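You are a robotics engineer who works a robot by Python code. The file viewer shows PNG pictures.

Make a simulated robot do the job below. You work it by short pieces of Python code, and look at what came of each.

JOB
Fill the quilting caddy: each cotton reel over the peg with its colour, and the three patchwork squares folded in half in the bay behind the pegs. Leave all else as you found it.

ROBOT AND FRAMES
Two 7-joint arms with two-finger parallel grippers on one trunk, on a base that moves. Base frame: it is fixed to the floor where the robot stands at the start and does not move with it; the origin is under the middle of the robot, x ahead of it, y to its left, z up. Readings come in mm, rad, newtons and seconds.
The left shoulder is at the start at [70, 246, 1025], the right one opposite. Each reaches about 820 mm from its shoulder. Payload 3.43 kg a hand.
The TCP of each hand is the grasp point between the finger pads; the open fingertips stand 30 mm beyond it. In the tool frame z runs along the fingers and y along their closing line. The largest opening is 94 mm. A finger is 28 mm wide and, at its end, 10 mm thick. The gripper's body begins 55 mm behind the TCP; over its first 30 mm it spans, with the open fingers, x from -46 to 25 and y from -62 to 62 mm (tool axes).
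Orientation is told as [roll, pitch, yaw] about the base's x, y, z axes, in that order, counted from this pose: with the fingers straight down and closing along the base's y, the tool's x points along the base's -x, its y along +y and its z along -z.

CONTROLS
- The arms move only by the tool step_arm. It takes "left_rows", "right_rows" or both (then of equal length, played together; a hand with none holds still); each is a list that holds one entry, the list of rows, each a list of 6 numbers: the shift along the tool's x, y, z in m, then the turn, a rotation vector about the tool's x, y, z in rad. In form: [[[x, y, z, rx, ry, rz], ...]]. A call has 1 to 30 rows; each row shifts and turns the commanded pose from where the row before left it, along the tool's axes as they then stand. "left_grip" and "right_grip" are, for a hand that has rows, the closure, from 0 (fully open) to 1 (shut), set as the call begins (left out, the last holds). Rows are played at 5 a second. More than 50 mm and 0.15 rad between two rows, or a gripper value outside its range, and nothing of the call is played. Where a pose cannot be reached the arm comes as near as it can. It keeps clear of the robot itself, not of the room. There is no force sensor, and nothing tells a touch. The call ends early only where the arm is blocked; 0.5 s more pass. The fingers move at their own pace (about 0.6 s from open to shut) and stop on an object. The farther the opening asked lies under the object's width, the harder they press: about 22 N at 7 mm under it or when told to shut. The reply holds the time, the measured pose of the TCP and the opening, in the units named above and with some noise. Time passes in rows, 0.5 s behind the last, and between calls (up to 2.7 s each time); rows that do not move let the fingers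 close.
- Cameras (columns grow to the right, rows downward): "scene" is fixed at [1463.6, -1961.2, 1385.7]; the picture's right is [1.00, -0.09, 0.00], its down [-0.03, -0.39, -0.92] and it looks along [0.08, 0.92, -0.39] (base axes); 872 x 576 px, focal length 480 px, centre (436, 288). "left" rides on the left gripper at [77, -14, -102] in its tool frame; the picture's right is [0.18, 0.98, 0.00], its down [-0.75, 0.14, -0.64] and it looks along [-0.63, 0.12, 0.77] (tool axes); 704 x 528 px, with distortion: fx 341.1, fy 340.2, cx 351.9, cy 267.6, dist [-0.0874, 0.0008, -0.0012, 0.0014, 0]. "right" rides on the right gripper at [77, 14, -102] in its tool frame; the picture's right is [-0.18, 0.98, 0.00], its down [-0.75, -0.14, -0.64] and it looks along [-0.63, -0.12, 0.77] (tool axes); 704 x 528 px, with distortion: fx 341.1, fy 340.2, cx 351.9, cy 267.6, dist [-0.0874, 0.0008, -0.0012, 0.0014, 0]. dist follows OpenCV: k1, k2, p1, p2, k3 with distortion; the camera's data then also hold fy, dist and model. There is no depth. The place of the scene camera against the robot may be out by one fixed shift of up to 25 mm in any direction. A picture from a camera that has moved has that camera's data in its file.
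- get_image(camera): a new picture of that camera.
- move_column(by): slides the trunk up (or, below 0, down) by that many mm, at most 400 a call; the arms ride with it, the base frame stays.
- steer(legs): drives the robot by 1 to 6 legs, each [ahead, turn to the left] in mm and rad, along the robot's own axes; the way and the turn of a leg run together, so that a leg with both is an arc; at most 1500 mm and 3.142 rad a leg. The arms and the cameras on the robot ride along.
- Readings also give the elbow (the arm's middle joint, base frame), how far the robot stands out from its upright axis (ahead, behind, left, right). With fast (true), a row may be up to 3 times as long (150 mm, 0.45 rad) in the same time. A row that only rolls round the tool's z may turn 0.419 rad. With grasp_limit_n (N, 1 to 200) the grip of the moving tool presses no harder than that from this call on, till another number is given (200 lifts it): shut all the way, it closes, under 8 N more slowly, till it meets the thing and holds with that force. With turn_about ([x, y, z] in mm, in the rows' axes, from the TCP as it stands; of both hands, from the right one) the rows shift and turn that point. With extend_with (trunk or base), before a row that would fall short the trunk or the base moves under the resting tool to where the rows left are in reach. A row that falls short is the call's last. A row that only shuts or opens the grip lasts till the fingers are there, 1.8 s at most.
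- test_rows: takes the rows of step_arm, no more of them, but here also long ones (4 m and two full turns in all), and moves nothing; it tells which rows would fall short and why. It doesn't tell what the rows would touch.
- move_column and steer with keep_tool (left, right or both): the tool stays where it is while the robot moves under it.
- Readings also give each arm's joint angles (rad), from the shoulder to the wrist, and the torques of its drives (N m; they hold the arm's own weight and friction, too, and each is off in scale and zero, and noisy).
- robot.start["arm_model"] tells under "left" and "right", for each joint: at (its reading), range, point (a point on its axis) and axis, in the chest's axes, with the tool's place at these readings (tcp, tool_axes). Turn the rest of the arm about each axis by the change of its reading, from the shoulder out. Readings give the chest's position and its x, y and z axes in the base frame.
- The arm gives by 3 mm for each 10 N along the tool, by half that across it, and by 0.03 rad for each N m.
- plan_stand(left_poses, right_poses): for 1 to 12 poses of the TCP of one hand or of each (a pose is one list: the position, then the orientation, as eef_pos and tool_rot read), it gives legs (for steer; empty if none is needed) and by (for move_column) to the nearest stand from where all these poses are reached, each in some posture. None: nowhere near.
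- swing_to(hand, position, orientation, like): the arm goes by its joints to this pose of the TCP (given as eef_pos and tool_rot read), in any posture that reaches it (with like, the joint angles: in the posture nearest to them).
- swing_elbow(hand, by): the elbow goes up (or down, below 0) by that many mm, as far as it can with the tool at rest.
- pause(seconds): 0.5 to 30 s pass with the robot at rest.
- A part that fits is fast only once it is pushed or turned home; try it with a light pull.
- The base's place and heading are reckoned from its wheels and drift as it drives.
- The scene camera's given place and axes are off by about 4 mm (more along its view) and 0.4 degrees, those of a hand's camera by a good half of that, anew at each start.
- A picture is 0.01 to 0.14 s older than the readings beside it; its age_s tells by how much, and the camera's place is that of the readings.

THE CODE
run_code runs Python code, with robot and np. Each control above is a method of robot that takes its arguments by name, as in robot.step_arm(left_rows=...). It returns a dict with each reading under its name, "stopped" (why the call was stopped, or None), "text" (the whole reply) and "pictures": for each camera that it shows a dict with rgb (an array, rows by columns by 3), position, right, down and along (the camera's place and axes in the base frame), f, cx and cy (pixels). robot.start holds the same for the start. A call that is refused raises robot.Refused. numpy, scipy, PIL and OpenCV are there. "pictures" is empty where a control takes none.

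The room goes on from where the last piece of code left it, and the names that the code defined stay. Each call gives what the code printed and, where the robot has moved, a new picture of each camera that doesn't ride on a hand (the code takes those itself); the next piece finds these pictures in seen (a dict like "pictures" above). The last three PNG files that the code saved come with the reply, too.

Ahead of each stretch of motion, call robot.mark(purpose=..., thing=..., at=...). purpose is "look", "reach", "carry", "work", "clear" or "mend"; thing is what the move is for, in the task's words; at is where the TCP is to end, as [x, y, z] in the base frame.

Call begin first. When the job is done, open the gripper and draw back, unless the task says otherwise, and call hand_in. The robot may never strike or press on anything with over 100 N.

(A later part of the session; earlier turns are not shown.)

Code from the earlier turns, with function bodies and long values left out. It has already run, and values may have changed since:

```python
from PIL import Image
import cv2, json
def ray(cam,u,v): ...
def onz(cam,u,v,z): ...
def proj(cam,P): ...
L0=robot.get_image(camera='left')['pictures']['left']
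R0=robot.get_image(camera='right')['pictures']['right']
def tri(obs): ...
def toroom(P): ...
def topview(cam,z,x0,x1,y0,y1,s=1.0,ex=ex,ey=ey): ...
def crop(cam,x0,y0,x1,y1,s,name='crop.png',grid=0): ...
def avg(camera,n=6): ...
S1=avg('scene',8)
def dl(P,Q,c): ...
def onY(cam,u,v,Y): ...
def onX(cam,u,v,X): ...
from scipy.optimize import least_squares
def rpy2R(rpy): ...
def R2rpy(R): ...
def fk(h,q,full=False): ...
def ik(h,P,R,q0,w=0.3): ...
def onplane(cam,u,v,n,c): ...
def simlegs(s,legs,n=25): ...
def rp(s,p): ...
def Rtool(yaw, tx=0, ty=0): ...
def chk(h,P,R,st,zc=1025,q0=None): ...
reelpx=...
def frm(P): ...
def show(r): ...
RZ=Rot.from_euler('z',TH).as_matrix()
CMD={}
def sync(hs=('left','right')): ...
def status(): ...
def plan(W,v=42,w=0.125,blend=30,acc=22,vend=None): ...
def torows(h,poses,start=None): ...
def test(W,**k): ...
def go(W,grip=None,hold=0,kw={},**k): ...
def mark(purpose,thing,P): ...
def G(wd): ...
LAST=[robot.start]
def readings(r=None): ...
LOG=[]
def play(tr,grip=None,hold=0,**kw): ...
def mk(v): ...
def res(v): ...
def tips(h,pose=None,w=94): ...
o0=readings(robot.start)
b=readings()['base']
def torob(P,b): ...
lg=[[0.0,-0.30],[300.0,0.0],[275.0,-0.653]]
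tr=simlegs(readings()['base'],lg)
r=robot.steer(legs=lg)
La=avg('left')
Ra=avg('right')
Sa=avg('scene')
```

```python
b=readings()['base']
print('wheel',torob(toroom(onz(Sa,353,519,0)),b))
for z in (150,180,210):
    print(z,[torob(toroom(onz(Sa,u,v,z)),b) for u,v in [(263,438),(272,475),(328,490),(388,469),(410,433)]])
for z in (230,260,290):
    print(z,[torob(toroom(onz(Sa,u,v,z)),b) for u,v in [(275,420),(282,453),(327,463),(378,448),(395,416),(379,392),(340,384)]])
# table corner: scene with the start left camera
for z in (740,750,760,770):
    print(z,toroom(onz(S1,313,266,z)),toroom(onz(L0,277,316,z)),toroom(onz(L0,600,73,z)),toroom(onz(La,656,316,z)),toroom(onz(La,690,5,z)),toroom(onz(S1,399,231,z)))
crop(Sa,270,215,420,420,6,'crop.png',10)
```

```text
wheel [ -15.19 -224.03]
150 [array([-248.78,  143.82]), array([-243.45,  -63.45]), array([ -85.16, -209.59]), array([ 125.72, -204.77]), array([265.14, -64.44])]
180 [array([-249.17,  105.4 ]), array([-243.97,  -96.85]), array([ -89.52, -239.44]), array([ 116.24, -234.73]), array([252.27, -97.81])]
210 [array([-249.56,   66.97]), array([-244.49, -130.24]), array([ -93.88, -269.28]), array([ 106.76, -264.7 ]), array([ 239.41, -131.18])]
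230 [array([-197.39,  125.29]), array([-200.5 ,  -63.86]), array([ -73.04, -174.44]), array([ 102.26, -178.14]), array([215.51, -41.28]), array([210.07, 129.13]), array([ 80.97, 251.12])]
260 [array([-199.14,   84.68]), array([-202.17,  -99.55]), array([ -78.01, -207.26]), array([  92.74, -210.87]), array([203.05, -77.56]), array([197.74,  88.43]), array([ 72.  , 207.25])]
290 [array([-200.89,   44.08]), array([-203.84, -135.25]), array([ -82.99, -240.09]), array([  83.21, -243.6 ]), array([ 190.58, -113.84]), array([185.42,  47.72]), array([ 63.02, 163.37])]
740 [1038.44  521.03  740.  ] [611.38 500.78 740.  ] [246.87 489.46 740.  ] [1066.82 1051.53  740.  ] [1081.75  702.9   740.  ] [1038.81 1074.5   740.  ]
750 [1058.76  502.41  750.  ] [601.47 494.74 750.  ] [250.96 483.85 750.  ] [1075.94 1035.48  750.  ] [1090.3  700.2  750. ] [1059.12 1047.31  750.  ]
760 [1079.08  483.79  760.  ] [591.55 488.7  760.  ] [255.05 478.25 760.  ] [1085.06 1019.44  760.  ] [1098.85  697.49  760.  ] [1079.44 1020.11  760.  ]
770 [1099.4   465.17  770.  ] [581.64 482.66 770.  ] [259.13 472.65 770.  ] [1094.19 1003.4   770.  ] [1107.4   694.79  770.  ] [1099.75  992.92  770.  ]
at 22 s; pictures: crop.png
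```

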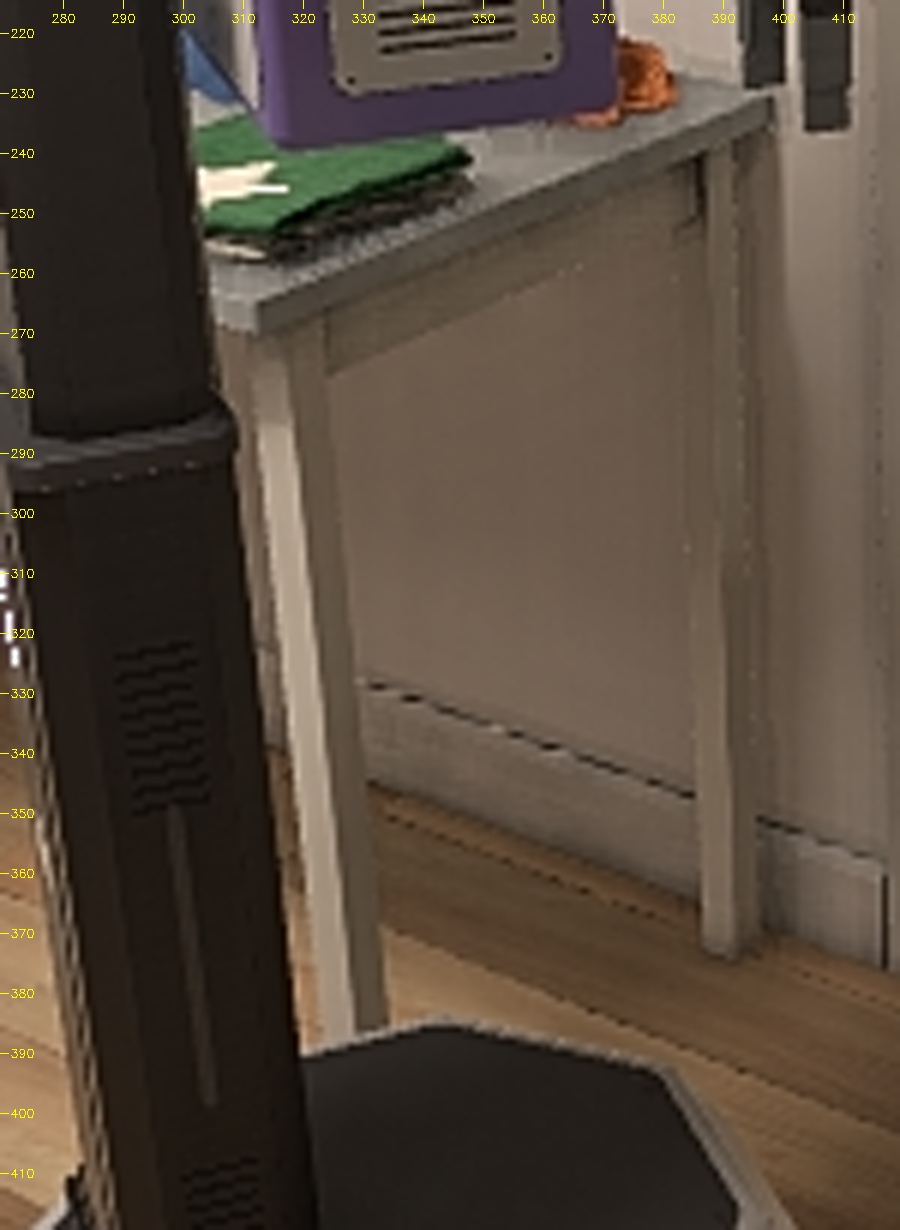

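```python
b=readings()['base']
goal=np.array([1735,612,np.radians(4)])
def mk(v): return [[-130,-0.25],[0,-0.22],[v[0],v[1]],[v[2],v[3]]]
def res(v):
    e=simlegs(b,mk(v))[-1]
    return [e[0]-goal[0],e[1]-goal[1],1000*(e[2]-goal[2]),0.2*(v[2]-380)]
lg=[[float(x) for x in l] for l in mk(least_squares(res,[300,.4,400,-.8]).x)];print(np.round(lg,3).tolist())
tr=simlegs(b,lg);d=np.hypot(tr[:,0]-1080,tr[:,1]-484);print(d[::5].round(),np.degrees(tr[74,2]))
for nm,p in dict(lhand=(391,232),lsh=(70,309)).items():
    w=rp(tr,p);i=w[:,1].argmax();print(nm,w[i])
```

```text
[[-130.0, -0.25], [0.0, -0.22], [300.665, 0.46], [380.0, -0.918]]
[262. 266. 270. 276. 283. 289. 289. 289. 289. 289. 288. 287. 293. 306. 325. 350. 397. 460. 531. 607.] 56.57413750774421
lhand [1761.79  954.1 ]
lsh [1756.61  925.35]
at 22 s; pictures: none, as the robot has not moved
```

```python
mark('mend','quilting caddy (back off and steer clear of the table corner)',[2070,805,900])
r=robot.steer(legs=lg);LAST[0]=r;print(r['stopped']);o=sync();status()
La=avg('left');Ra=avg('right');Sa=avg('scene')
Image.fromarray(np.hstack([La['rgb'],Ra['rgb']])).save('lr.png')
```

```text
None
left: P [2079.36  810.56  900.  ] rpy [-0.    0.06  3.98] w 93.9 elbow [1957.  869. 1397.] q [ 2.68 -0.01  0.27  2.37 -0.24 -0.39  0.66] | err [0. 0. 0.] rot [0. 0. 0.]
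right: P [2195.22  338.24 1109.8 ] rpy [-0.06 -0.06  3.98] w 94.0 elbow [1907.  458. 1421.] q [ 2.96 -0.3  -0.36  1.99  0.75 -1.32 -0.13] | err [0. 0. 0.] rot [0. 0. 0.]
base [1748.36  616.77] 3.93 zc 1150.0
at 29 s; pictures: scene, lr.png
```

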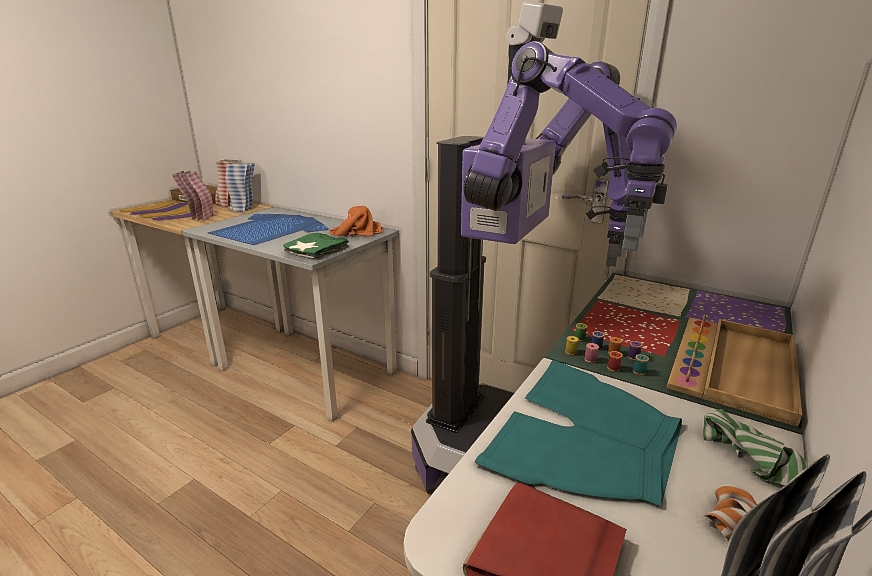

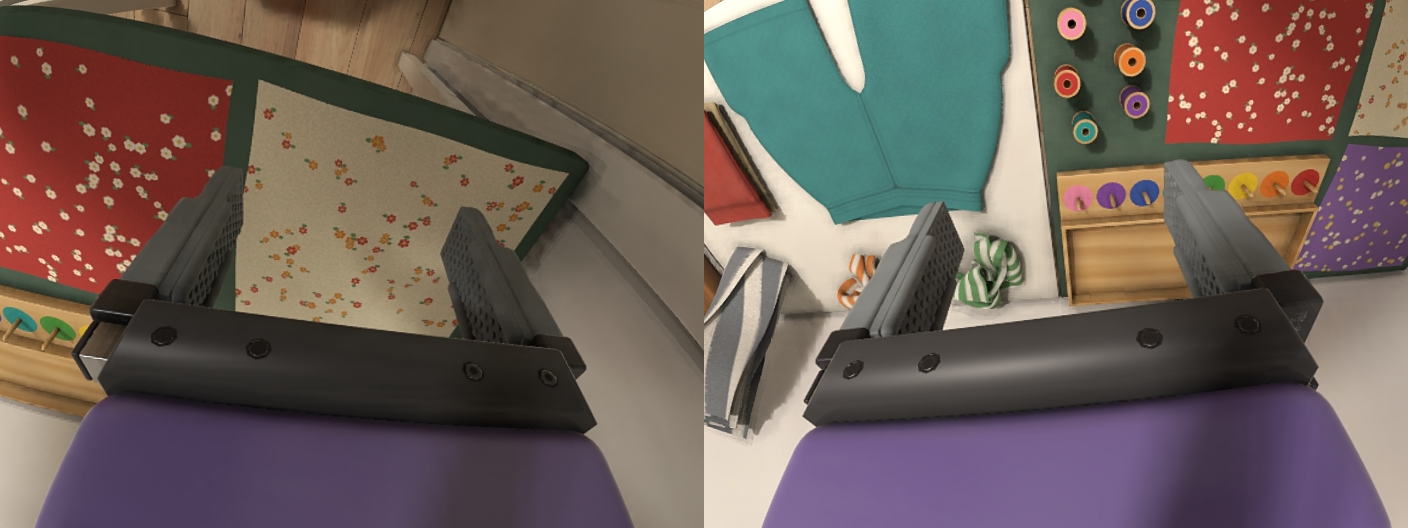

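```python
def cam_in_tool(cam,pose):
    P,R=pose;C=np.c_[cam['right'],cam['down'],cam['along']]
    return R.T@(RZ.T@cam['position']-P),R.T@RZ.T@C
o=readings()
for nm,c,p in (('L0',L0,o0['left']),('La',La,o['left']),('R0',R0,o0['right']),('Ra',Ra,o['right'])):
    t,C=cam_in_tool(c,p);print(nm,t,np.round(C.T,4).tolist())
def gray(a): a=cv2.cvtColor(a,cv2.COLOR_RGB2GRAY).astype(np.float32);return a-cv2.GaussianBlur(a,(0,0),8)
for z in range(744,772,4):
    A=gray(topview(La,z,2070,2200,580,700,2));B=gray(topview(Ra,z,2100,2180,600,680,2))
    m=cv2.matchTemplate(A,B,cv2.TM_CCOEFF_NORMED);i,j=np.unravel_index(m.argmax(),m.shape);print(z,m.max().round(2),(i-40)/2,(j-40)/2)
Image.fromarray(np.hstack([topview(La,756,2000,2620,300,1060,1.2),topview(Ra,756,2000,2620,300,1060,1.2)])).save('tv.png')
crop(Ra,330,0,640,230,5,'crop.png',20)
```

```text
L0 [  76.7   -14.2  -100.61] [[0.1849, 0.9828, 0.0011], [-0.7538, 0.1425, -0.6415], [-0.6306, 0.1178, 0.7672]]
La [  74.83  -14.12 -102.13] [[0.1851, 0.9827, -0.0007], [-0.7531, 0.1413, -0.6426], [-0.6313, 0.1195, 0.7663]]
R0 [  79.4   13.7 -103.7] [[-0.1834, 0.983, 0.0004], [-0.7532, -0.1404, -0.6427], [-0.6318, -0.1182, 0.7661]]
Ra [  79.24   12.26 -101.29] [[-0.1826, 0.9832, -0.0015], [-0.7539, -0.1411, -0.6415], [-0.631, -0.1161, 0.7671]]
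744 0.69 -12.5 16.0
748 0.72 -10.5 11.0
752 0.72 -8.0 5.5
756 0.72 -6.0 0.5
760 0.71 -4.0 -4.5
764 0.68 -1.5 -9.5
768 0.66 0.5 -14.5
at 29 s; pictures: tv.png, crop.png
```

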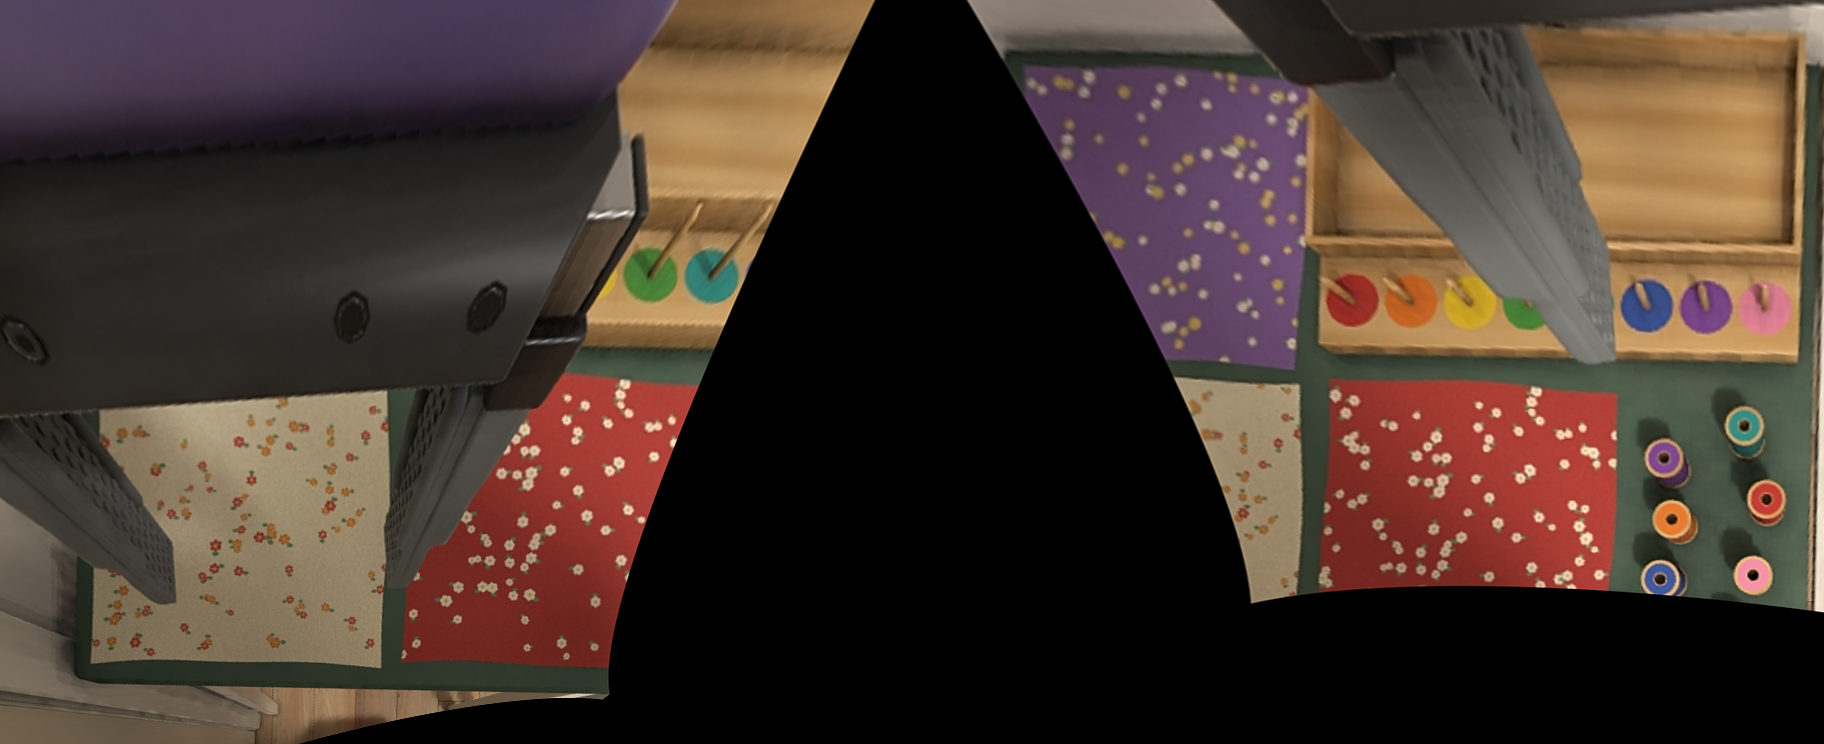

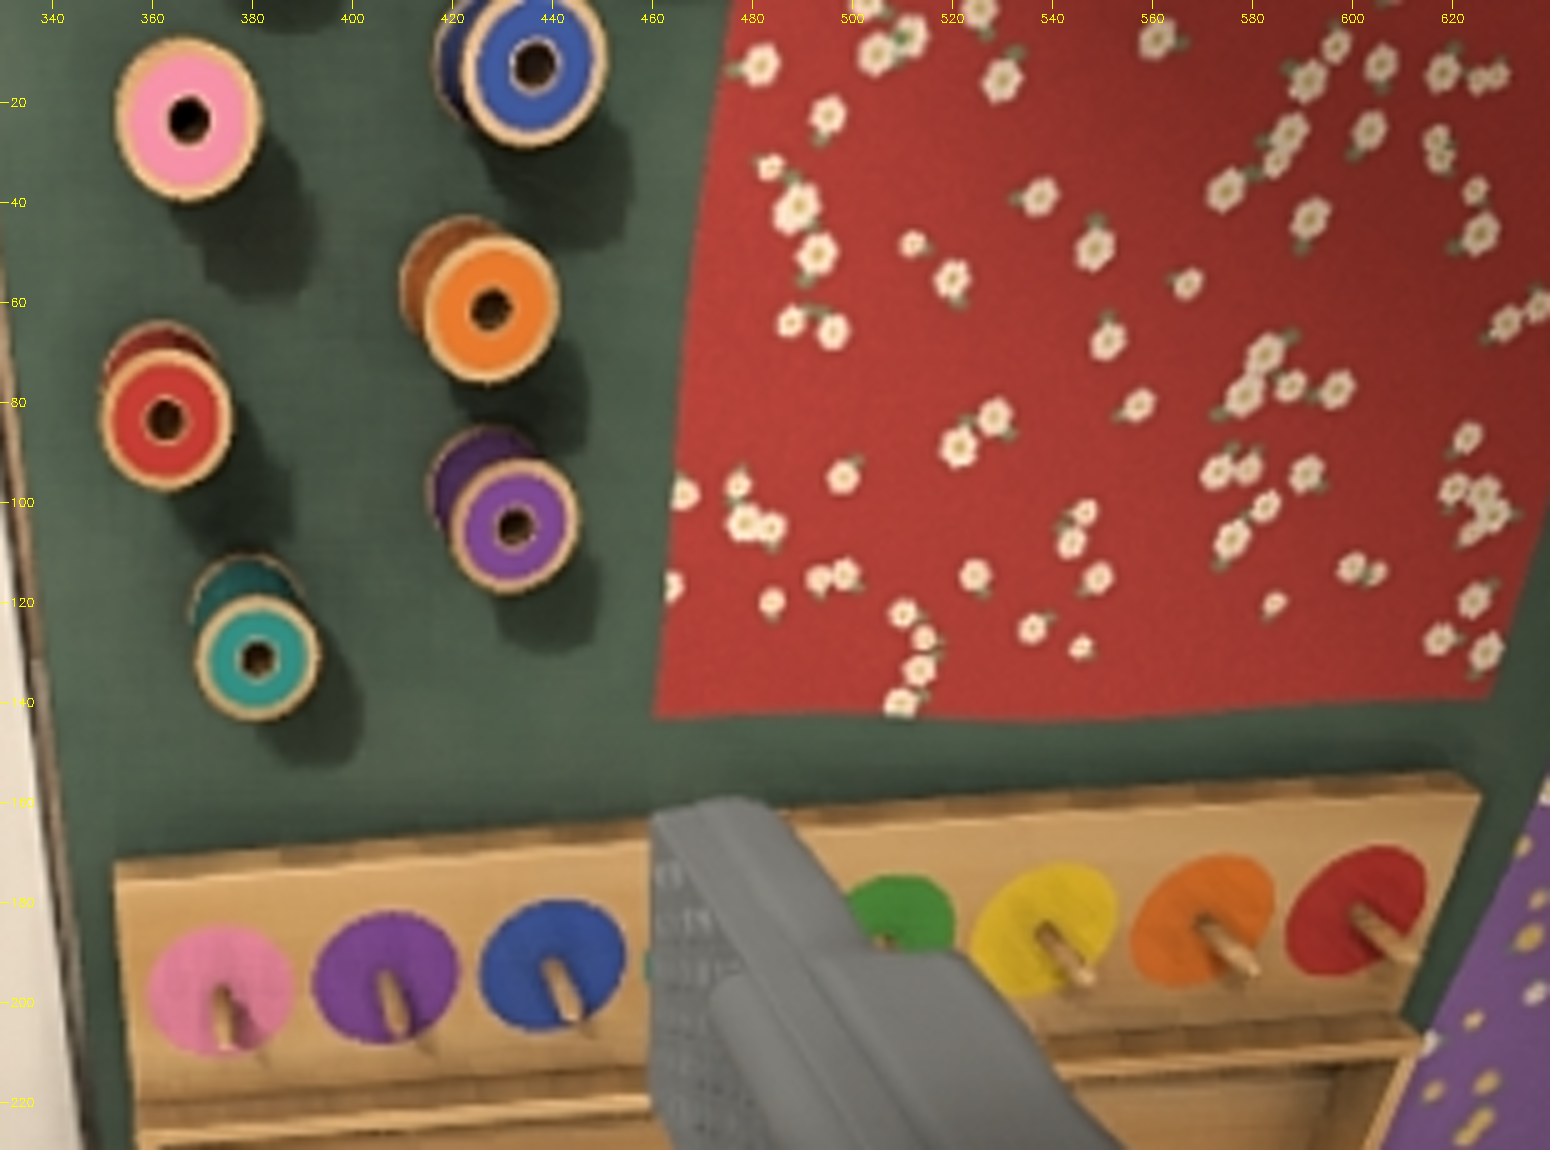

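```python
COL=['pink','purple','blue','teal','green','yellow','orange','red']
def sub(cam,u,v,r=5,dark=True):
    a=cam['rgb'].astype(float).max(2);u0,v0=int(round(u)),int(round(v))
    w=a[max(v0-r,0):v0+r+1,u0-r:u0+r+1];yy,xx=np.mgrid[max(v0-r,0):v0+r+1,u0-r:u0+r+1]
    th=(w.min()+np.percentile(w,85))/2;m=np.clip((th-w)/(0.25*(th-w.min()))+.5,0,1)
    return (m*xx).sum()/m.sum(),(m*yy).sum()/m.sum()
holesRa={k:sub(Ra,330+x/5-.5,y/5-.5) for k,(x,y) in dict(pink=(188,119),blue=(535,65),orange=(491,310),red=(166,419),purple=(515,525),teal=(258,658)).items()}
for k,uv in holesRa.items(): print(k,np.round(uv,1),toroom(onz(Ra,*uv,802)))
crop(Sa,555,315,665,385,12,'crop.png',10)
crop(La,0,280,110,380,9,'c2.png',10)
```

```text
pink [367.3  23.6] [2138.44  358.06  802.  ]
blue [436.5  12.5] [2135.3   427.56  802.  ]
orange [427.6  61.5] [2180.3   418.79  802.  ]
red [362.7  83.7] [2195.35  347.92  802.  ]
purple [432.4 104.6] [2225.79  424.59  802.  ]
teal [381.1 131.2] [2250.09  364.58  802.  ]
at 29 s; pictures: crop.png, c2.png
```

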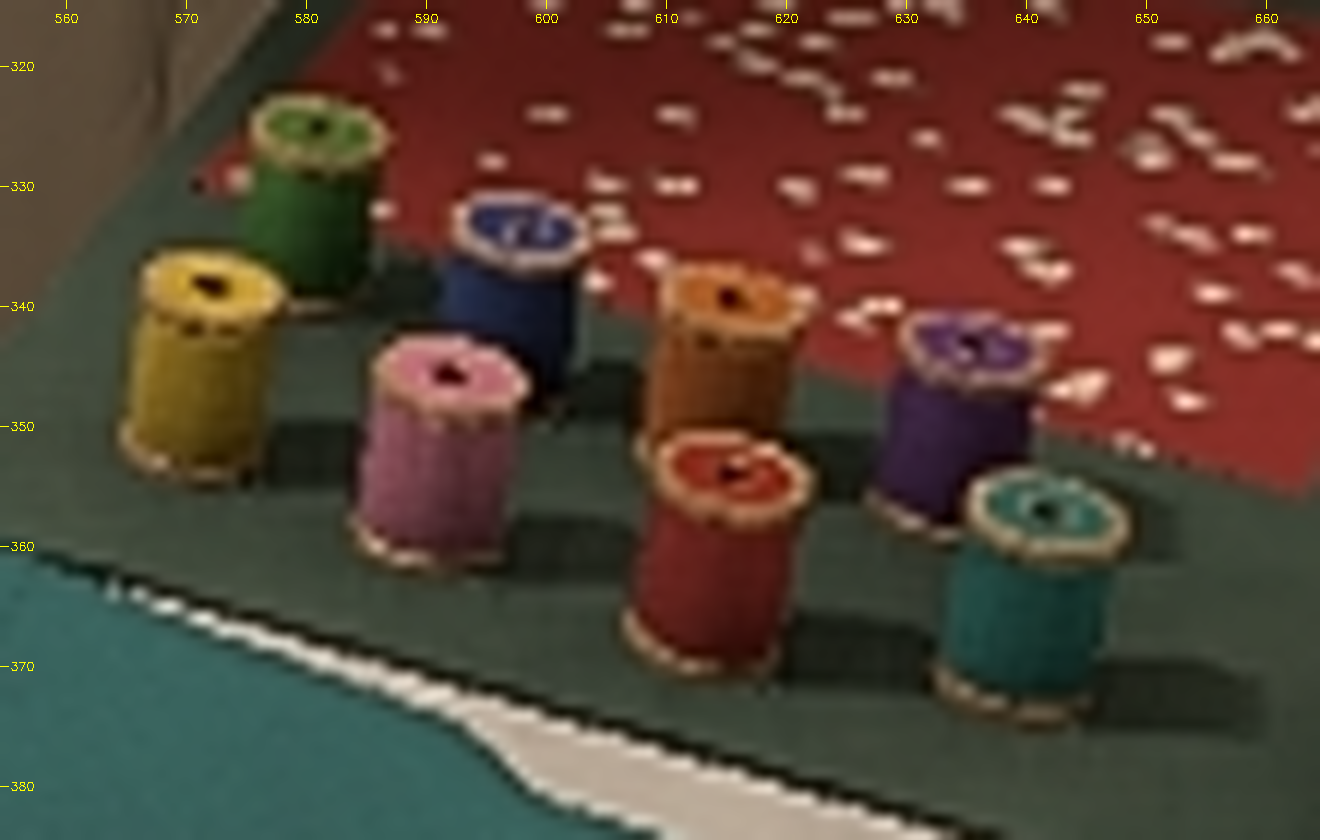

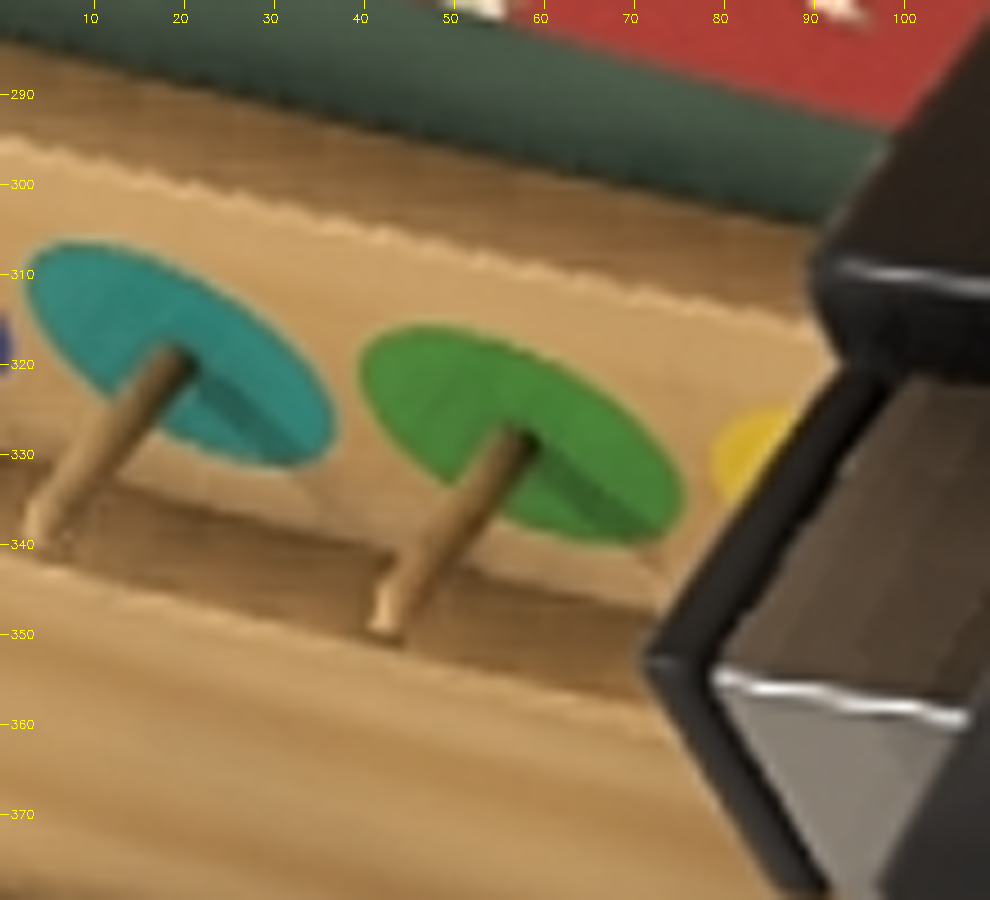

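```python
def zat(cam,u,v,Pxy):
    o,d=ray(cam,u,v);o=RZ.T@o;d=RZ.T@d;t=((np.array(Pxy[:2])-o[:2])@d[:2])/(d[:2]@d[:2]);return o+t*d
for top,bot in [((615.5,354),(613,366.7)),((641.7,357.1),(638.8,370.3)),((571.9,338.2),(570.2,350.8))]:
    B=toroom(onz(Sa,*bot,757));print('reel',B,zat(Sa,*top,B))
f0=toroom(onz(La,50,291.3,757));print('board front',f0,onX(La,50,304.2,f0[0]))
zb=onX(La,50,304.2,f0[0])[2]
for b_,t_ in [((57.3,328.7),(42,349.3)),((19.5,319.3),(3.3,339))]:
    B=toroom(onz(La,*b_,zb));print('peg',B,zat(La,*t_,B))
w0=toroom(onz(La,55,343.8,zb));print('wall foot',w0,onX(La,50,352,w0[0]))
print('Ra pegs',[toroom(onz(Ra,330+x/5-.5,y/5-.5,zb)) for x,y in [(221,990),(386,978),(552,966),(1044,931),(1203,922),(1357,912)]])
Q0=toroom(onz(Sa,667,387.5,757));print('scene board',Q0,zat(Sa,668.3,382.5,Q0));Q1=toroom(onz(Sa,797,426,757));print('bay',Q1,zat(Sa,801.5,413,Q1))
for k,uv in reelpx.items(): print(k,toroom(onz(Sa,*uv,802)))
```

```text
reel [2185.73  378.74  757.  ] [2186.45  378.85  792.47]
reel [2241.39  395.27  757.  ] [2242.04  395.33  793.52]
reel [2075.3   396.91  757.  ] [2075.52  396.97  793.58]
board front [2320.95  532.14  757.  ] [2320.95  542.91  773.81]
peg [2364.08  537.6   773.81] [2364.03  537.52  803.45]
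peg [2362.36  490.72  773.81] [2362.25  490.58  803.39]
wall foot [2397.64  523.77  773.81] [2397.64  524.71  785.95]
Ra pegs [array([2352.63,  349.5 ,  773.81]), array([2354.  ,  396.57,  773.81]), array([2355.23,  443.81,  773.81]), array([2357.96,  585.43,  773.81]), array([2359.2 ,  632.81,  773.81]), array([2359.77,  679.83,  773.81])]
scene board [2309.06  355.45  757.  ] [2309.38  355.46  770.42]
bay [2548.57  351.6   757.  ] [2548.16  351.68  788.46]
green [2079.26  457.99  802.  ]
yellow [2080.12  380.28  802.  ]
blue [2127.29  437.26  802.  ]
pink [2132.31  369.74  802.  ]
orange [2172.48  432.49  802.  ]
red [2189.08  361.83  802.  ]
purple [2218.35  438.09  802.  ]
teal [2244.53  378.43  802.  ]
at 29 s; pictures: none, as the robot has not moved
```

```python
ZT=757.;HR=36.5
REEL={k:toroom(onz(Ra,*uv,ZT+HR)) for k,uv in holesRa.items()};print(REEL)
VIEWS=[]
def snap(h,n=5,name=None):
    c=avg(h,n);c['cmd']=CMD[h];c['read']=readings()[h];c['q']=readings()[h+'_q'];c['hand']=h;c['name']=name;VIEWS.append(c);return c
Ra.update(cmd=CMD['right'],read=readings()['right'],q=readings()['right_q'],hand='right',name='Ra');VIEWS.append(Ra)
YP=25
P=np.r_[REEL['teal'][:2],865]
W={'right':[(P,Rtool(YP))]};test(W)
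mark('reach','teal cotton reel',np.r_[P[:2],802])
go(W,grip={'right':G(48)});status()
V1=snap('right',name='pre teal');crop(V1,0,0,704,400,2,'crop.png',50)
```

```text
{'pink': array([2138.92,  358.33,  793.5 ]), 'blue': array([2135.72,  429.28,  793.5 ]), 'orange': array([2181.66,  420.32,  793.5 ]), 'red': array([2197.02,  347.97,  793.5 ]), 'purple': array([2228.08,  426.24,  793.5 ]), 'teal': array([2252.89,  364.98,  793.5 ])}
8 rows; every row is in reach
left: P [2079.9   810.34  899.8 ] rpy [-0.    0.06  3.98] w 93.9 elbow [1957.  869. 1397.] q [ 2.68 -0.01  0.27  2.37 -0.23 -0.39  0.66] | err [ 0.54 -0.22 -0.2 ] rot [0. 0. 0.]
right: P [2252.61  365.47  864.7 ] rpy [-0.06 -0.17 24.9 ] w 47.6 elbow [2061.  418. 1328.] q [ 2.33 -0.1  -0.18  1.83  0.55 -0.63 -0.59] | err [-0.28  0.49 -0.3 ] rot [ 0.02 -0.18 -0.1 ]
base [1748.36  616.77] 3.93 zc 1149.5
at 31 s; pictures: scene, crop.png
```

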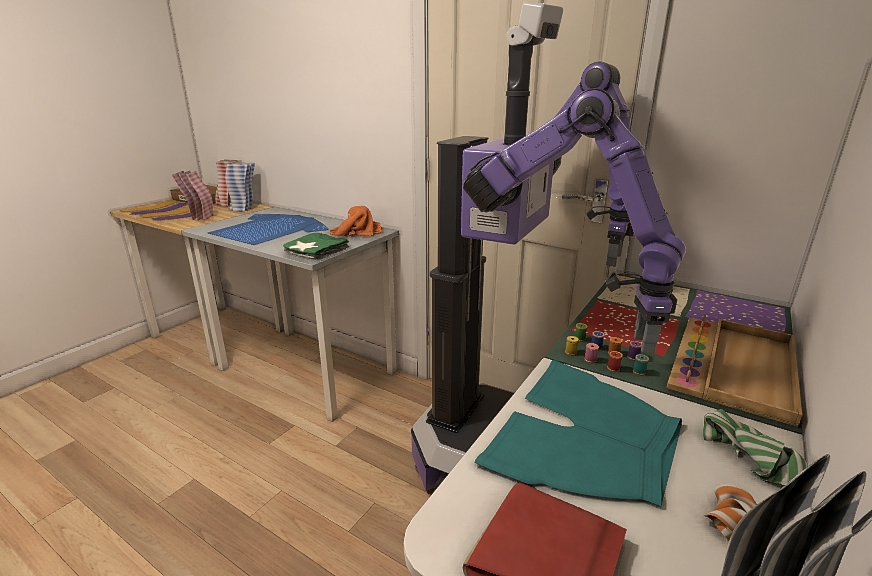

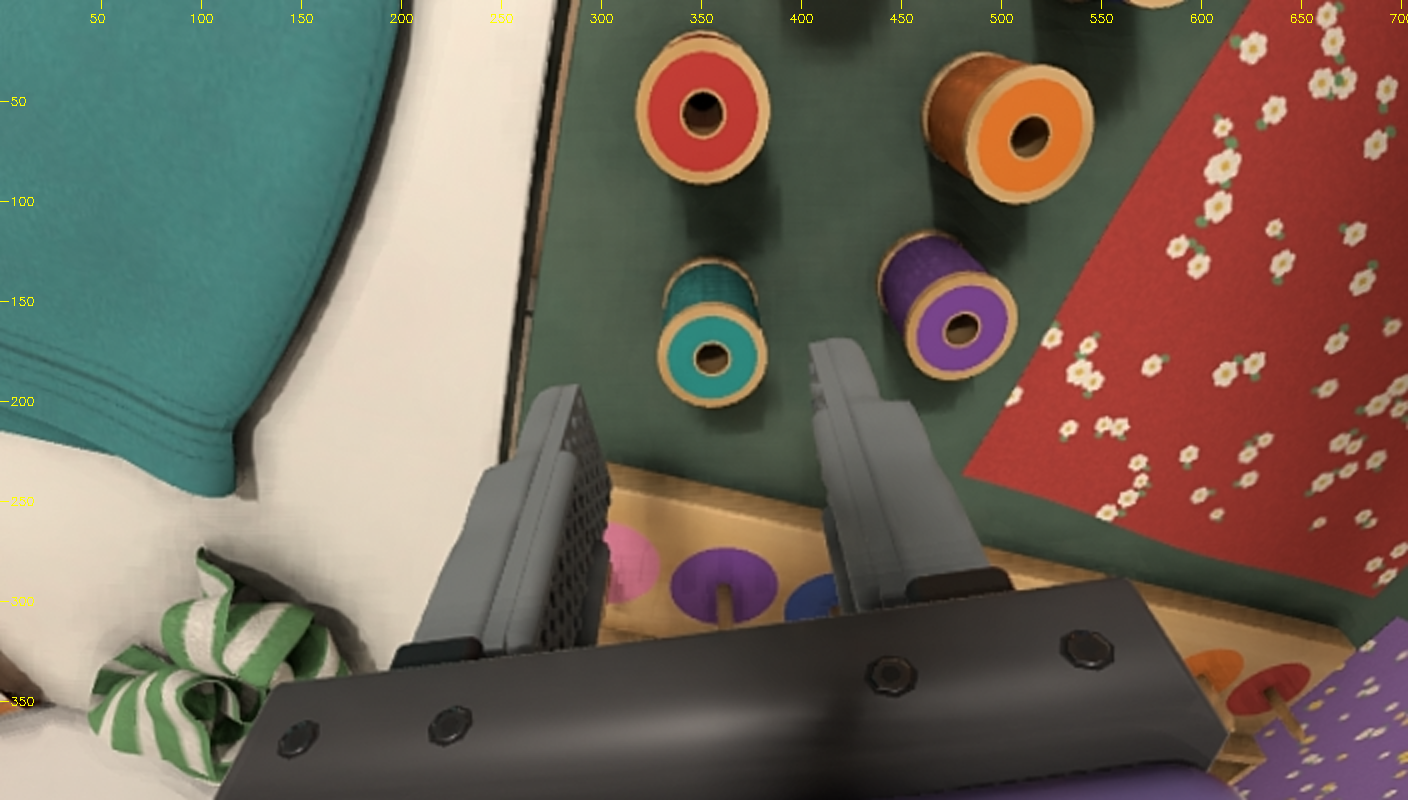

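```python
from scipy.ndimage import map_coordinates, gaussian_filter1d
def projr(cam,P): return proj(cam,np.atleast_2d(P)@RZ.T)
def samp(cam,P):
    uv=projr(cam,P.reshape(-1,3));img=cam['rgb'].astype(np.float32)
    return np.stack([map_coordinates(img[...,k],[uv[:,1],uv[:,0]],order=1,cval=np.nan) for k in range(3)],1).reshape(P.shape[:-1]+(3,))
def circfit(cam,c,z,r,dr=2.0,ang=None,fixr=False,it=3,ret=False,score=None,minq=.35):
    c=np.array(c[:2],float);a=np.radians(np.arange(0,360,4) if ang is None else ang);u=np.c_[np.cos(a),np.sin(a)]
    for k in range(it):
        rs=r+np.arange(-dr,dr+.01,.08)
        P=np.concatenate([c+u[:,None,:]*rs[None,:,None],np.full((len(a),len(rs),1),z)],2)
        I=samp(cam,P)
        if score is None: g=np.linalg.norm(gaussian_filter1d(I,3,axis=1,order=1,mode='nearest'),axis=2)
        else: g=gaussian_filter1d(score(I),3,axis=1,order=1,mode='nearest')
        g=np.nan_to_num(g);j=g.argmax(1);gm=g.max(1);ok=(j>1)&(j<len(rs)-2)&(gm>minq*np.percentile(gm,80))
        E=c+u[ok]*rs[j[ok]][:,None]
        f=lambda x:np.linalg.norm(E-x[:2],axis=1)-(r if fixr else x[2])
        s=least_squares(f,np.r_[c,r],loss='cauchy',f_scale=.15);c=s.x[:2];r=r if fixr else s.x[2];dr=max(dr*.6,.9)
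    inl=np.abs(s.fun)<.4
    if ret: return c,r,np.c_[E[inl],np.full(inl.sum(),z)]
    return c,round(float(r),2),int(inl.sum())
for nm,c in (('Ra',Ra),('V1',V1)):
    t,C=cam_in_tool(c,c['read']);t2,C2=cam_in_tool(c,c['cmd']);print(nm,t,t2,np.round(C.T,4).tolist())
holesV1={k:sub(V1,x/2,y/2,r=13) for k,(x,y) in dict(orange=(1030,135),red=(702,114),purple=(961,328),teal=(712,357)).items()}
for k in holesV1:
    p=toroom(onz(V1,*holesV1[k],ZT+HR));P,e=tri([(Ra,*holesRa[k]),(V1,*holesV1[k])])
    print(k,p,toroom(P),e,'| outer',circfit(V1,p,ZT+HR,15.2,1.2),'hole',circfit(V1,p,ZT+HR,4.2,.8),'Ra',circfit(Ra,REEL[k],ZT+HR,15.2,1.2))
for z in range(750,770,3):
    A=gray(topview(Ra,z,2180,2310,470,590,3));B=gray(topview(V1,z,2210,2280,490,560,3))
    m=cv2.matchTemplate(A,B,cv2.TM_CCOEFF_NORMED);i,j=np.unravel_index(m.argmax(),m.shape);print(z,m.max().round(2),round((i-90)/3,1),round((j-90)/3,1))
P,R=V1['read'];a=cv2.resize(V1['rgb'][140:330,230:480],None,fx=5,fy=5,interpolation=cv2.INTER_CUBIC)
for s_ in (-1,1):
    for x in (-14,14):
        for y,z in ((23.8,30),(33.8,30),(23.8,0)):
            uv=(projr(V1,P+R@np.array([x,s_*y,z]))[0]-[230,140]+.5)*5;cv2.circle(a,tuple(uv.astype(int)),3,(255,0,0),-1)
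Image.fromarray(a).save('crop.png')
```

```text
Ra [  79.24   12.26 -101.29] [  79.24   12.26 -101.29] [[-0.1826, 0.9832, -0.0015], [-0.7539, -0.1411, -0.6415], [-0.631, -0.1161, 0.7671]]
V1 [  78.46   13.55 -103.35] [  78.79   14.36 -102.8 ] [[-0.1841, 0.9829, -0.0007], [-0.754, -0.1416, -0.6413], [-0.6305, -0.1175, 0.7673]]
orange [2181.56  423.99  793.5 ] [2180.55  418.64  804.49] [array([0.28, 0.66]), array([-0.04, -1.68])] | outer (array([2181.66,  423.99]), 15.03, 76) hole (array([2181.67,  424.06]), 4.44, 90) Ra (array([2181.69,  420.46]), 14.7, 89)
red [2197.09  349.76  793.5 ] [2196.04  348.75  799.84] [array([0.77, 0.2 ]), array([-1.72, -1.1 ])] | outer (array([2197.35,  349.84]), 15.04, 86) hole (array([2197.39,  349.84]), 4.42, 90) Ra (array([2196.93,  348.07]), 14.75, 83)
purple [2227.99  429.85  793.5 ] [2224.54  423.88  805.73] [array([ 0.01, -0.19]), array([-0.24,  0.46])] | outer (array([2229.59,  430.15]), 15.06, 71) hole (array([2229.58,  430.22]), 4.35, 90) Ra (array([2228.18,  426.19]), 14.75, 88)
teal [2253.77  366.38  793.5 ] [2249.14  364.76  804.27] [array([ 0.23, -0.17]), array([-0.65,  0.25])] | outer (array([2254.9 ,  367.04]), 15.19, 75) hole (array([2255.14,  367.12]), 4.41, 90) Ra (array([2253.13,  364.9 ]), 14.92, 85)
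750 0.85 1.7 6.7
753 0.89 1.3 5.3
756 0.92 1.3 4.0
759 0.93 1.0 2.7
762 0.94 1.0 1.3
765 0.92 0.7 -0.3
768 0.88 0.3 -2.0
at 31 s; pictures: crop.png
```

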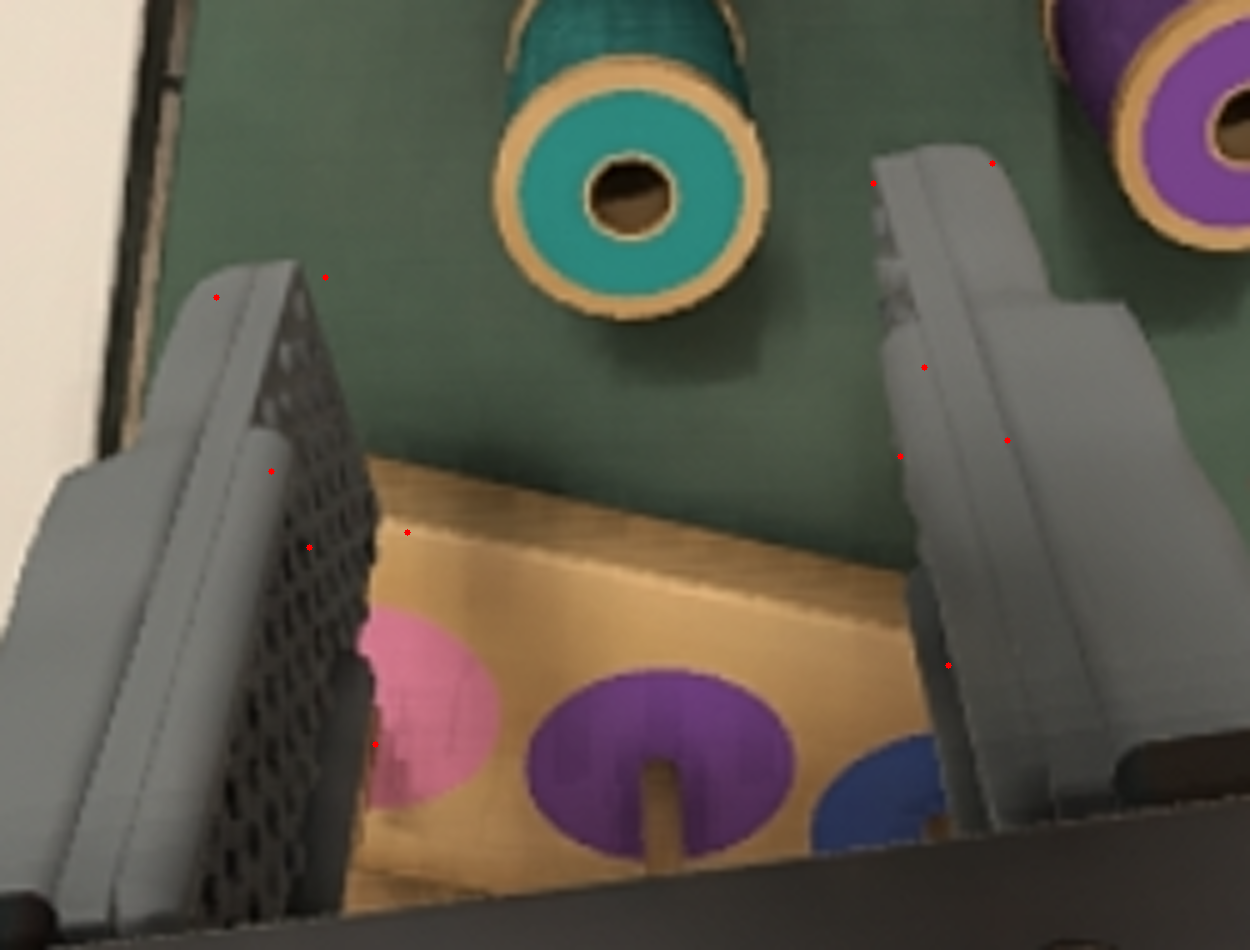

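```python
ZT=762.;HR=36.5;ZG=809.
P=np.array([2254.0,367.0,ZG])
mark('reach','teal cotton reel',P)
go({'right':[(P,Rtool(YP))]},v=25);status()
V2=snap('right',name='at teal open')
c,r_,n=circfit(V2,P,ZT+HR,14.6,2.5);print(c,r_,n)
crop(V2,200,100,520,340,4,'crop.png',20)
```

```text
left: P [2079.48  810.4   899.8 ] rpy [-0.    0.06  3.98] w 93.9 elbow [1957.  869. 1397.] q [ 2.68 -0.01  0.27  2.37 -0.23 -0.39  0.66] | err [ 0.12 -0.16 -0.2 ] rot [0. 0. 0.]
right: P [2253.78  367.23  808.1 ] rpy [ 0.06  0.   25.01] w 47.6 elbow [2087.  409. 1288.] q [ 2.17 -0.07 -0.16  1.75  0.53 -0.52 -0.63] | err [-0.22  0.23 -0.9 ] rot [0.05 0.02 0.01]
base [1748.36  616.77] 3.93 zc 1149.3
[2254.11  367.02] 15.19 50
at 32 s; pictures: scene, crop.png
```

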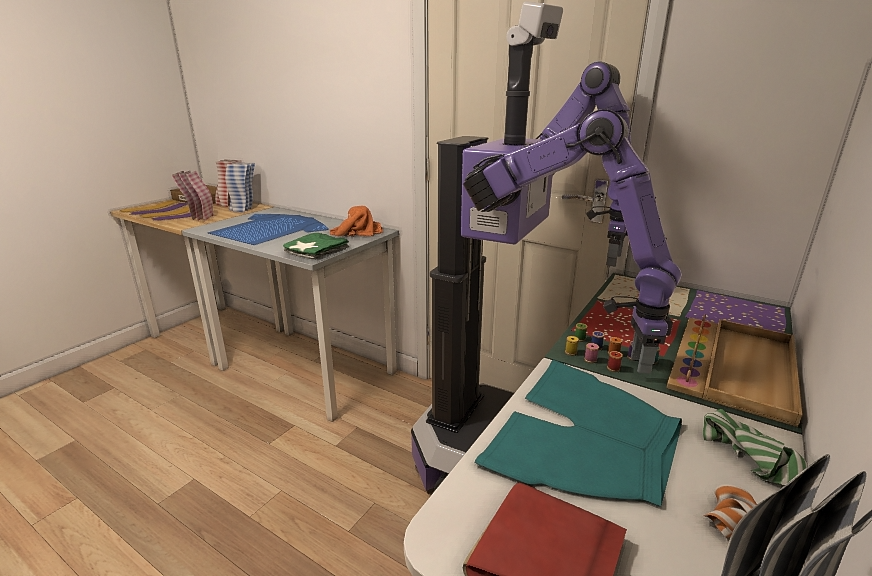

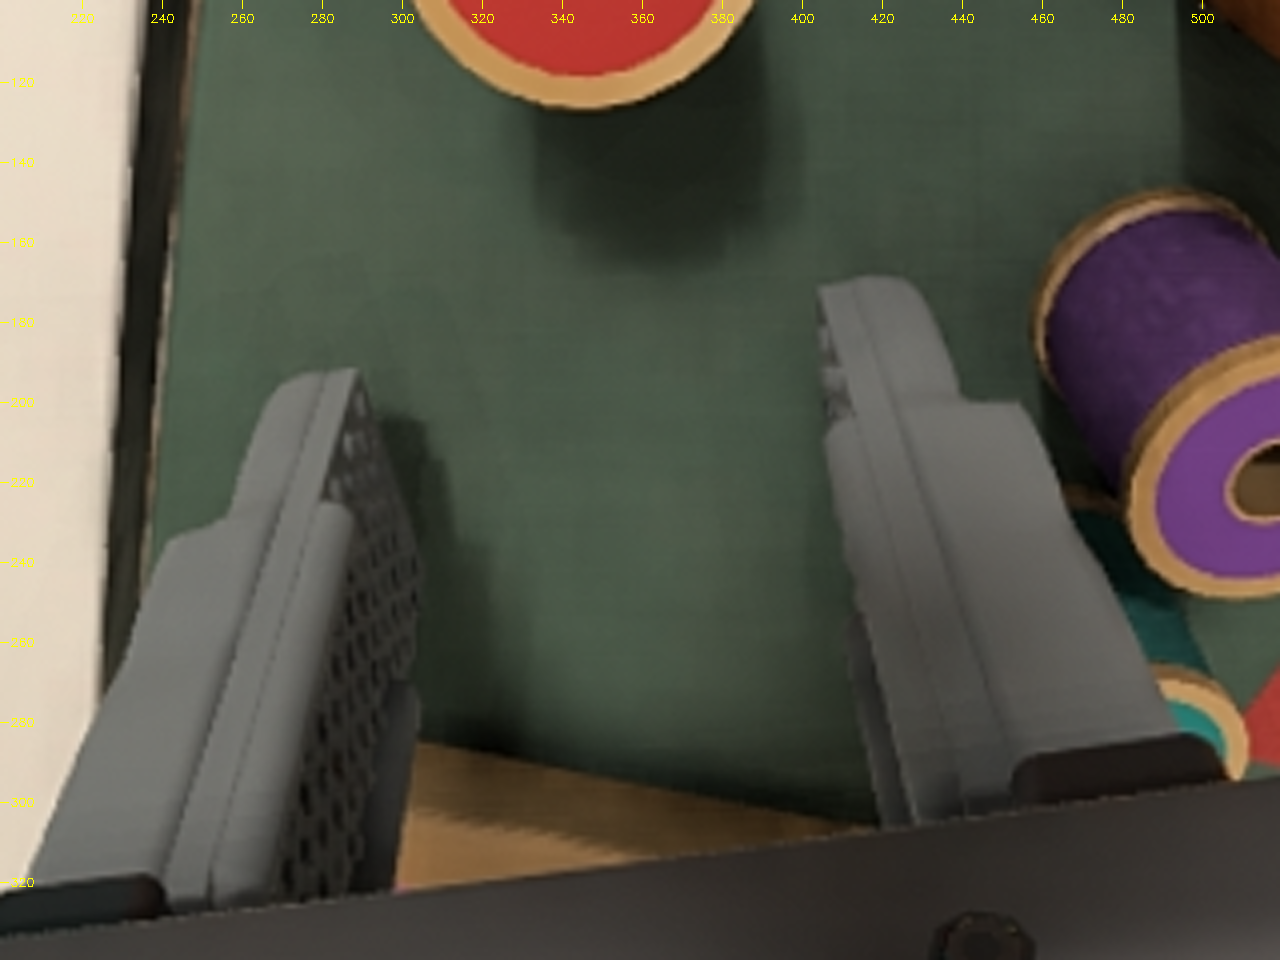

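```python
Image.fromarray(np.hstack([V1['rgb'],V2['rgb']])).save('lr.png')
Sb=avg('scene');crop(Sb,555,295,705,395,9,'crop.png',10)
Lb=avg('left');crop(Lb,0,0,352,400,2,'c2.png',50)
print(LAST[0]['text']);print(V2['age_s'])
for cm,rr in LOG[-2:]: print(cm['right'][0],rr['time'],rr['right_joint angles'])
```

```text
time: 32.2
left_eef_pos: [2147.4, -608.0, 899.8]
left_tool_rot: [0.0, 0.001, -0.578]
left_gripper_width: 93.9
left_joint angles: [2.681, -0.012, 0.271, 2.37, -0.234, -0.393, 0.663]
left_joint torques: [10.68, 1.11, 0.22, -4.55, -0.19, -0.09, 0.25]
left_elbow: [2085.1, -487.8, 1397.0]
right_eef_pos: [2019.1, -1066.6, 808.1]
right_tool_rot: [0.001, 0.0, -0.211]
right_gripper_width: 47.6
right_joint angles: [2.166, -0.068, -0.157, 1.754, 0.531, -0.522, -0.627]
right_joint torques: [13.99, 0.25, -1.14, -3.97, -0.11, 0.1, -0.04]
right_elbow: [1911.4, -933.1, 1287.9]
right joints allow a turn about the tool's z of: [2.269, -3.665]
trunk travel left (down, up): [-730.0, 110.0]
robot x, y, heading: [1766.5, -562.7, -0.579]
stands out: [543.0, 272.0, 309.0, 340.0]
chest position: [1765.9, -561.1, 1149.3]
chest axes: [[0.838, -0.5457, -0.0002], [0.5457, 0.838, 0.0001], [0.0001, -0.0002, 1.0]]
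0.052
[2252.89  364.98  865.  ] 30.9 [2.327, -0.096, -0.18, 1.831, 0.55, -0.627, -0.595]
[2254.  367.  809.] 32.2 [2.166, -0.068, -0.157, 1.754, 0.531, -0.522, -0.627]
at 32 s; pictures: lr.png, crop.png, c2.png
```

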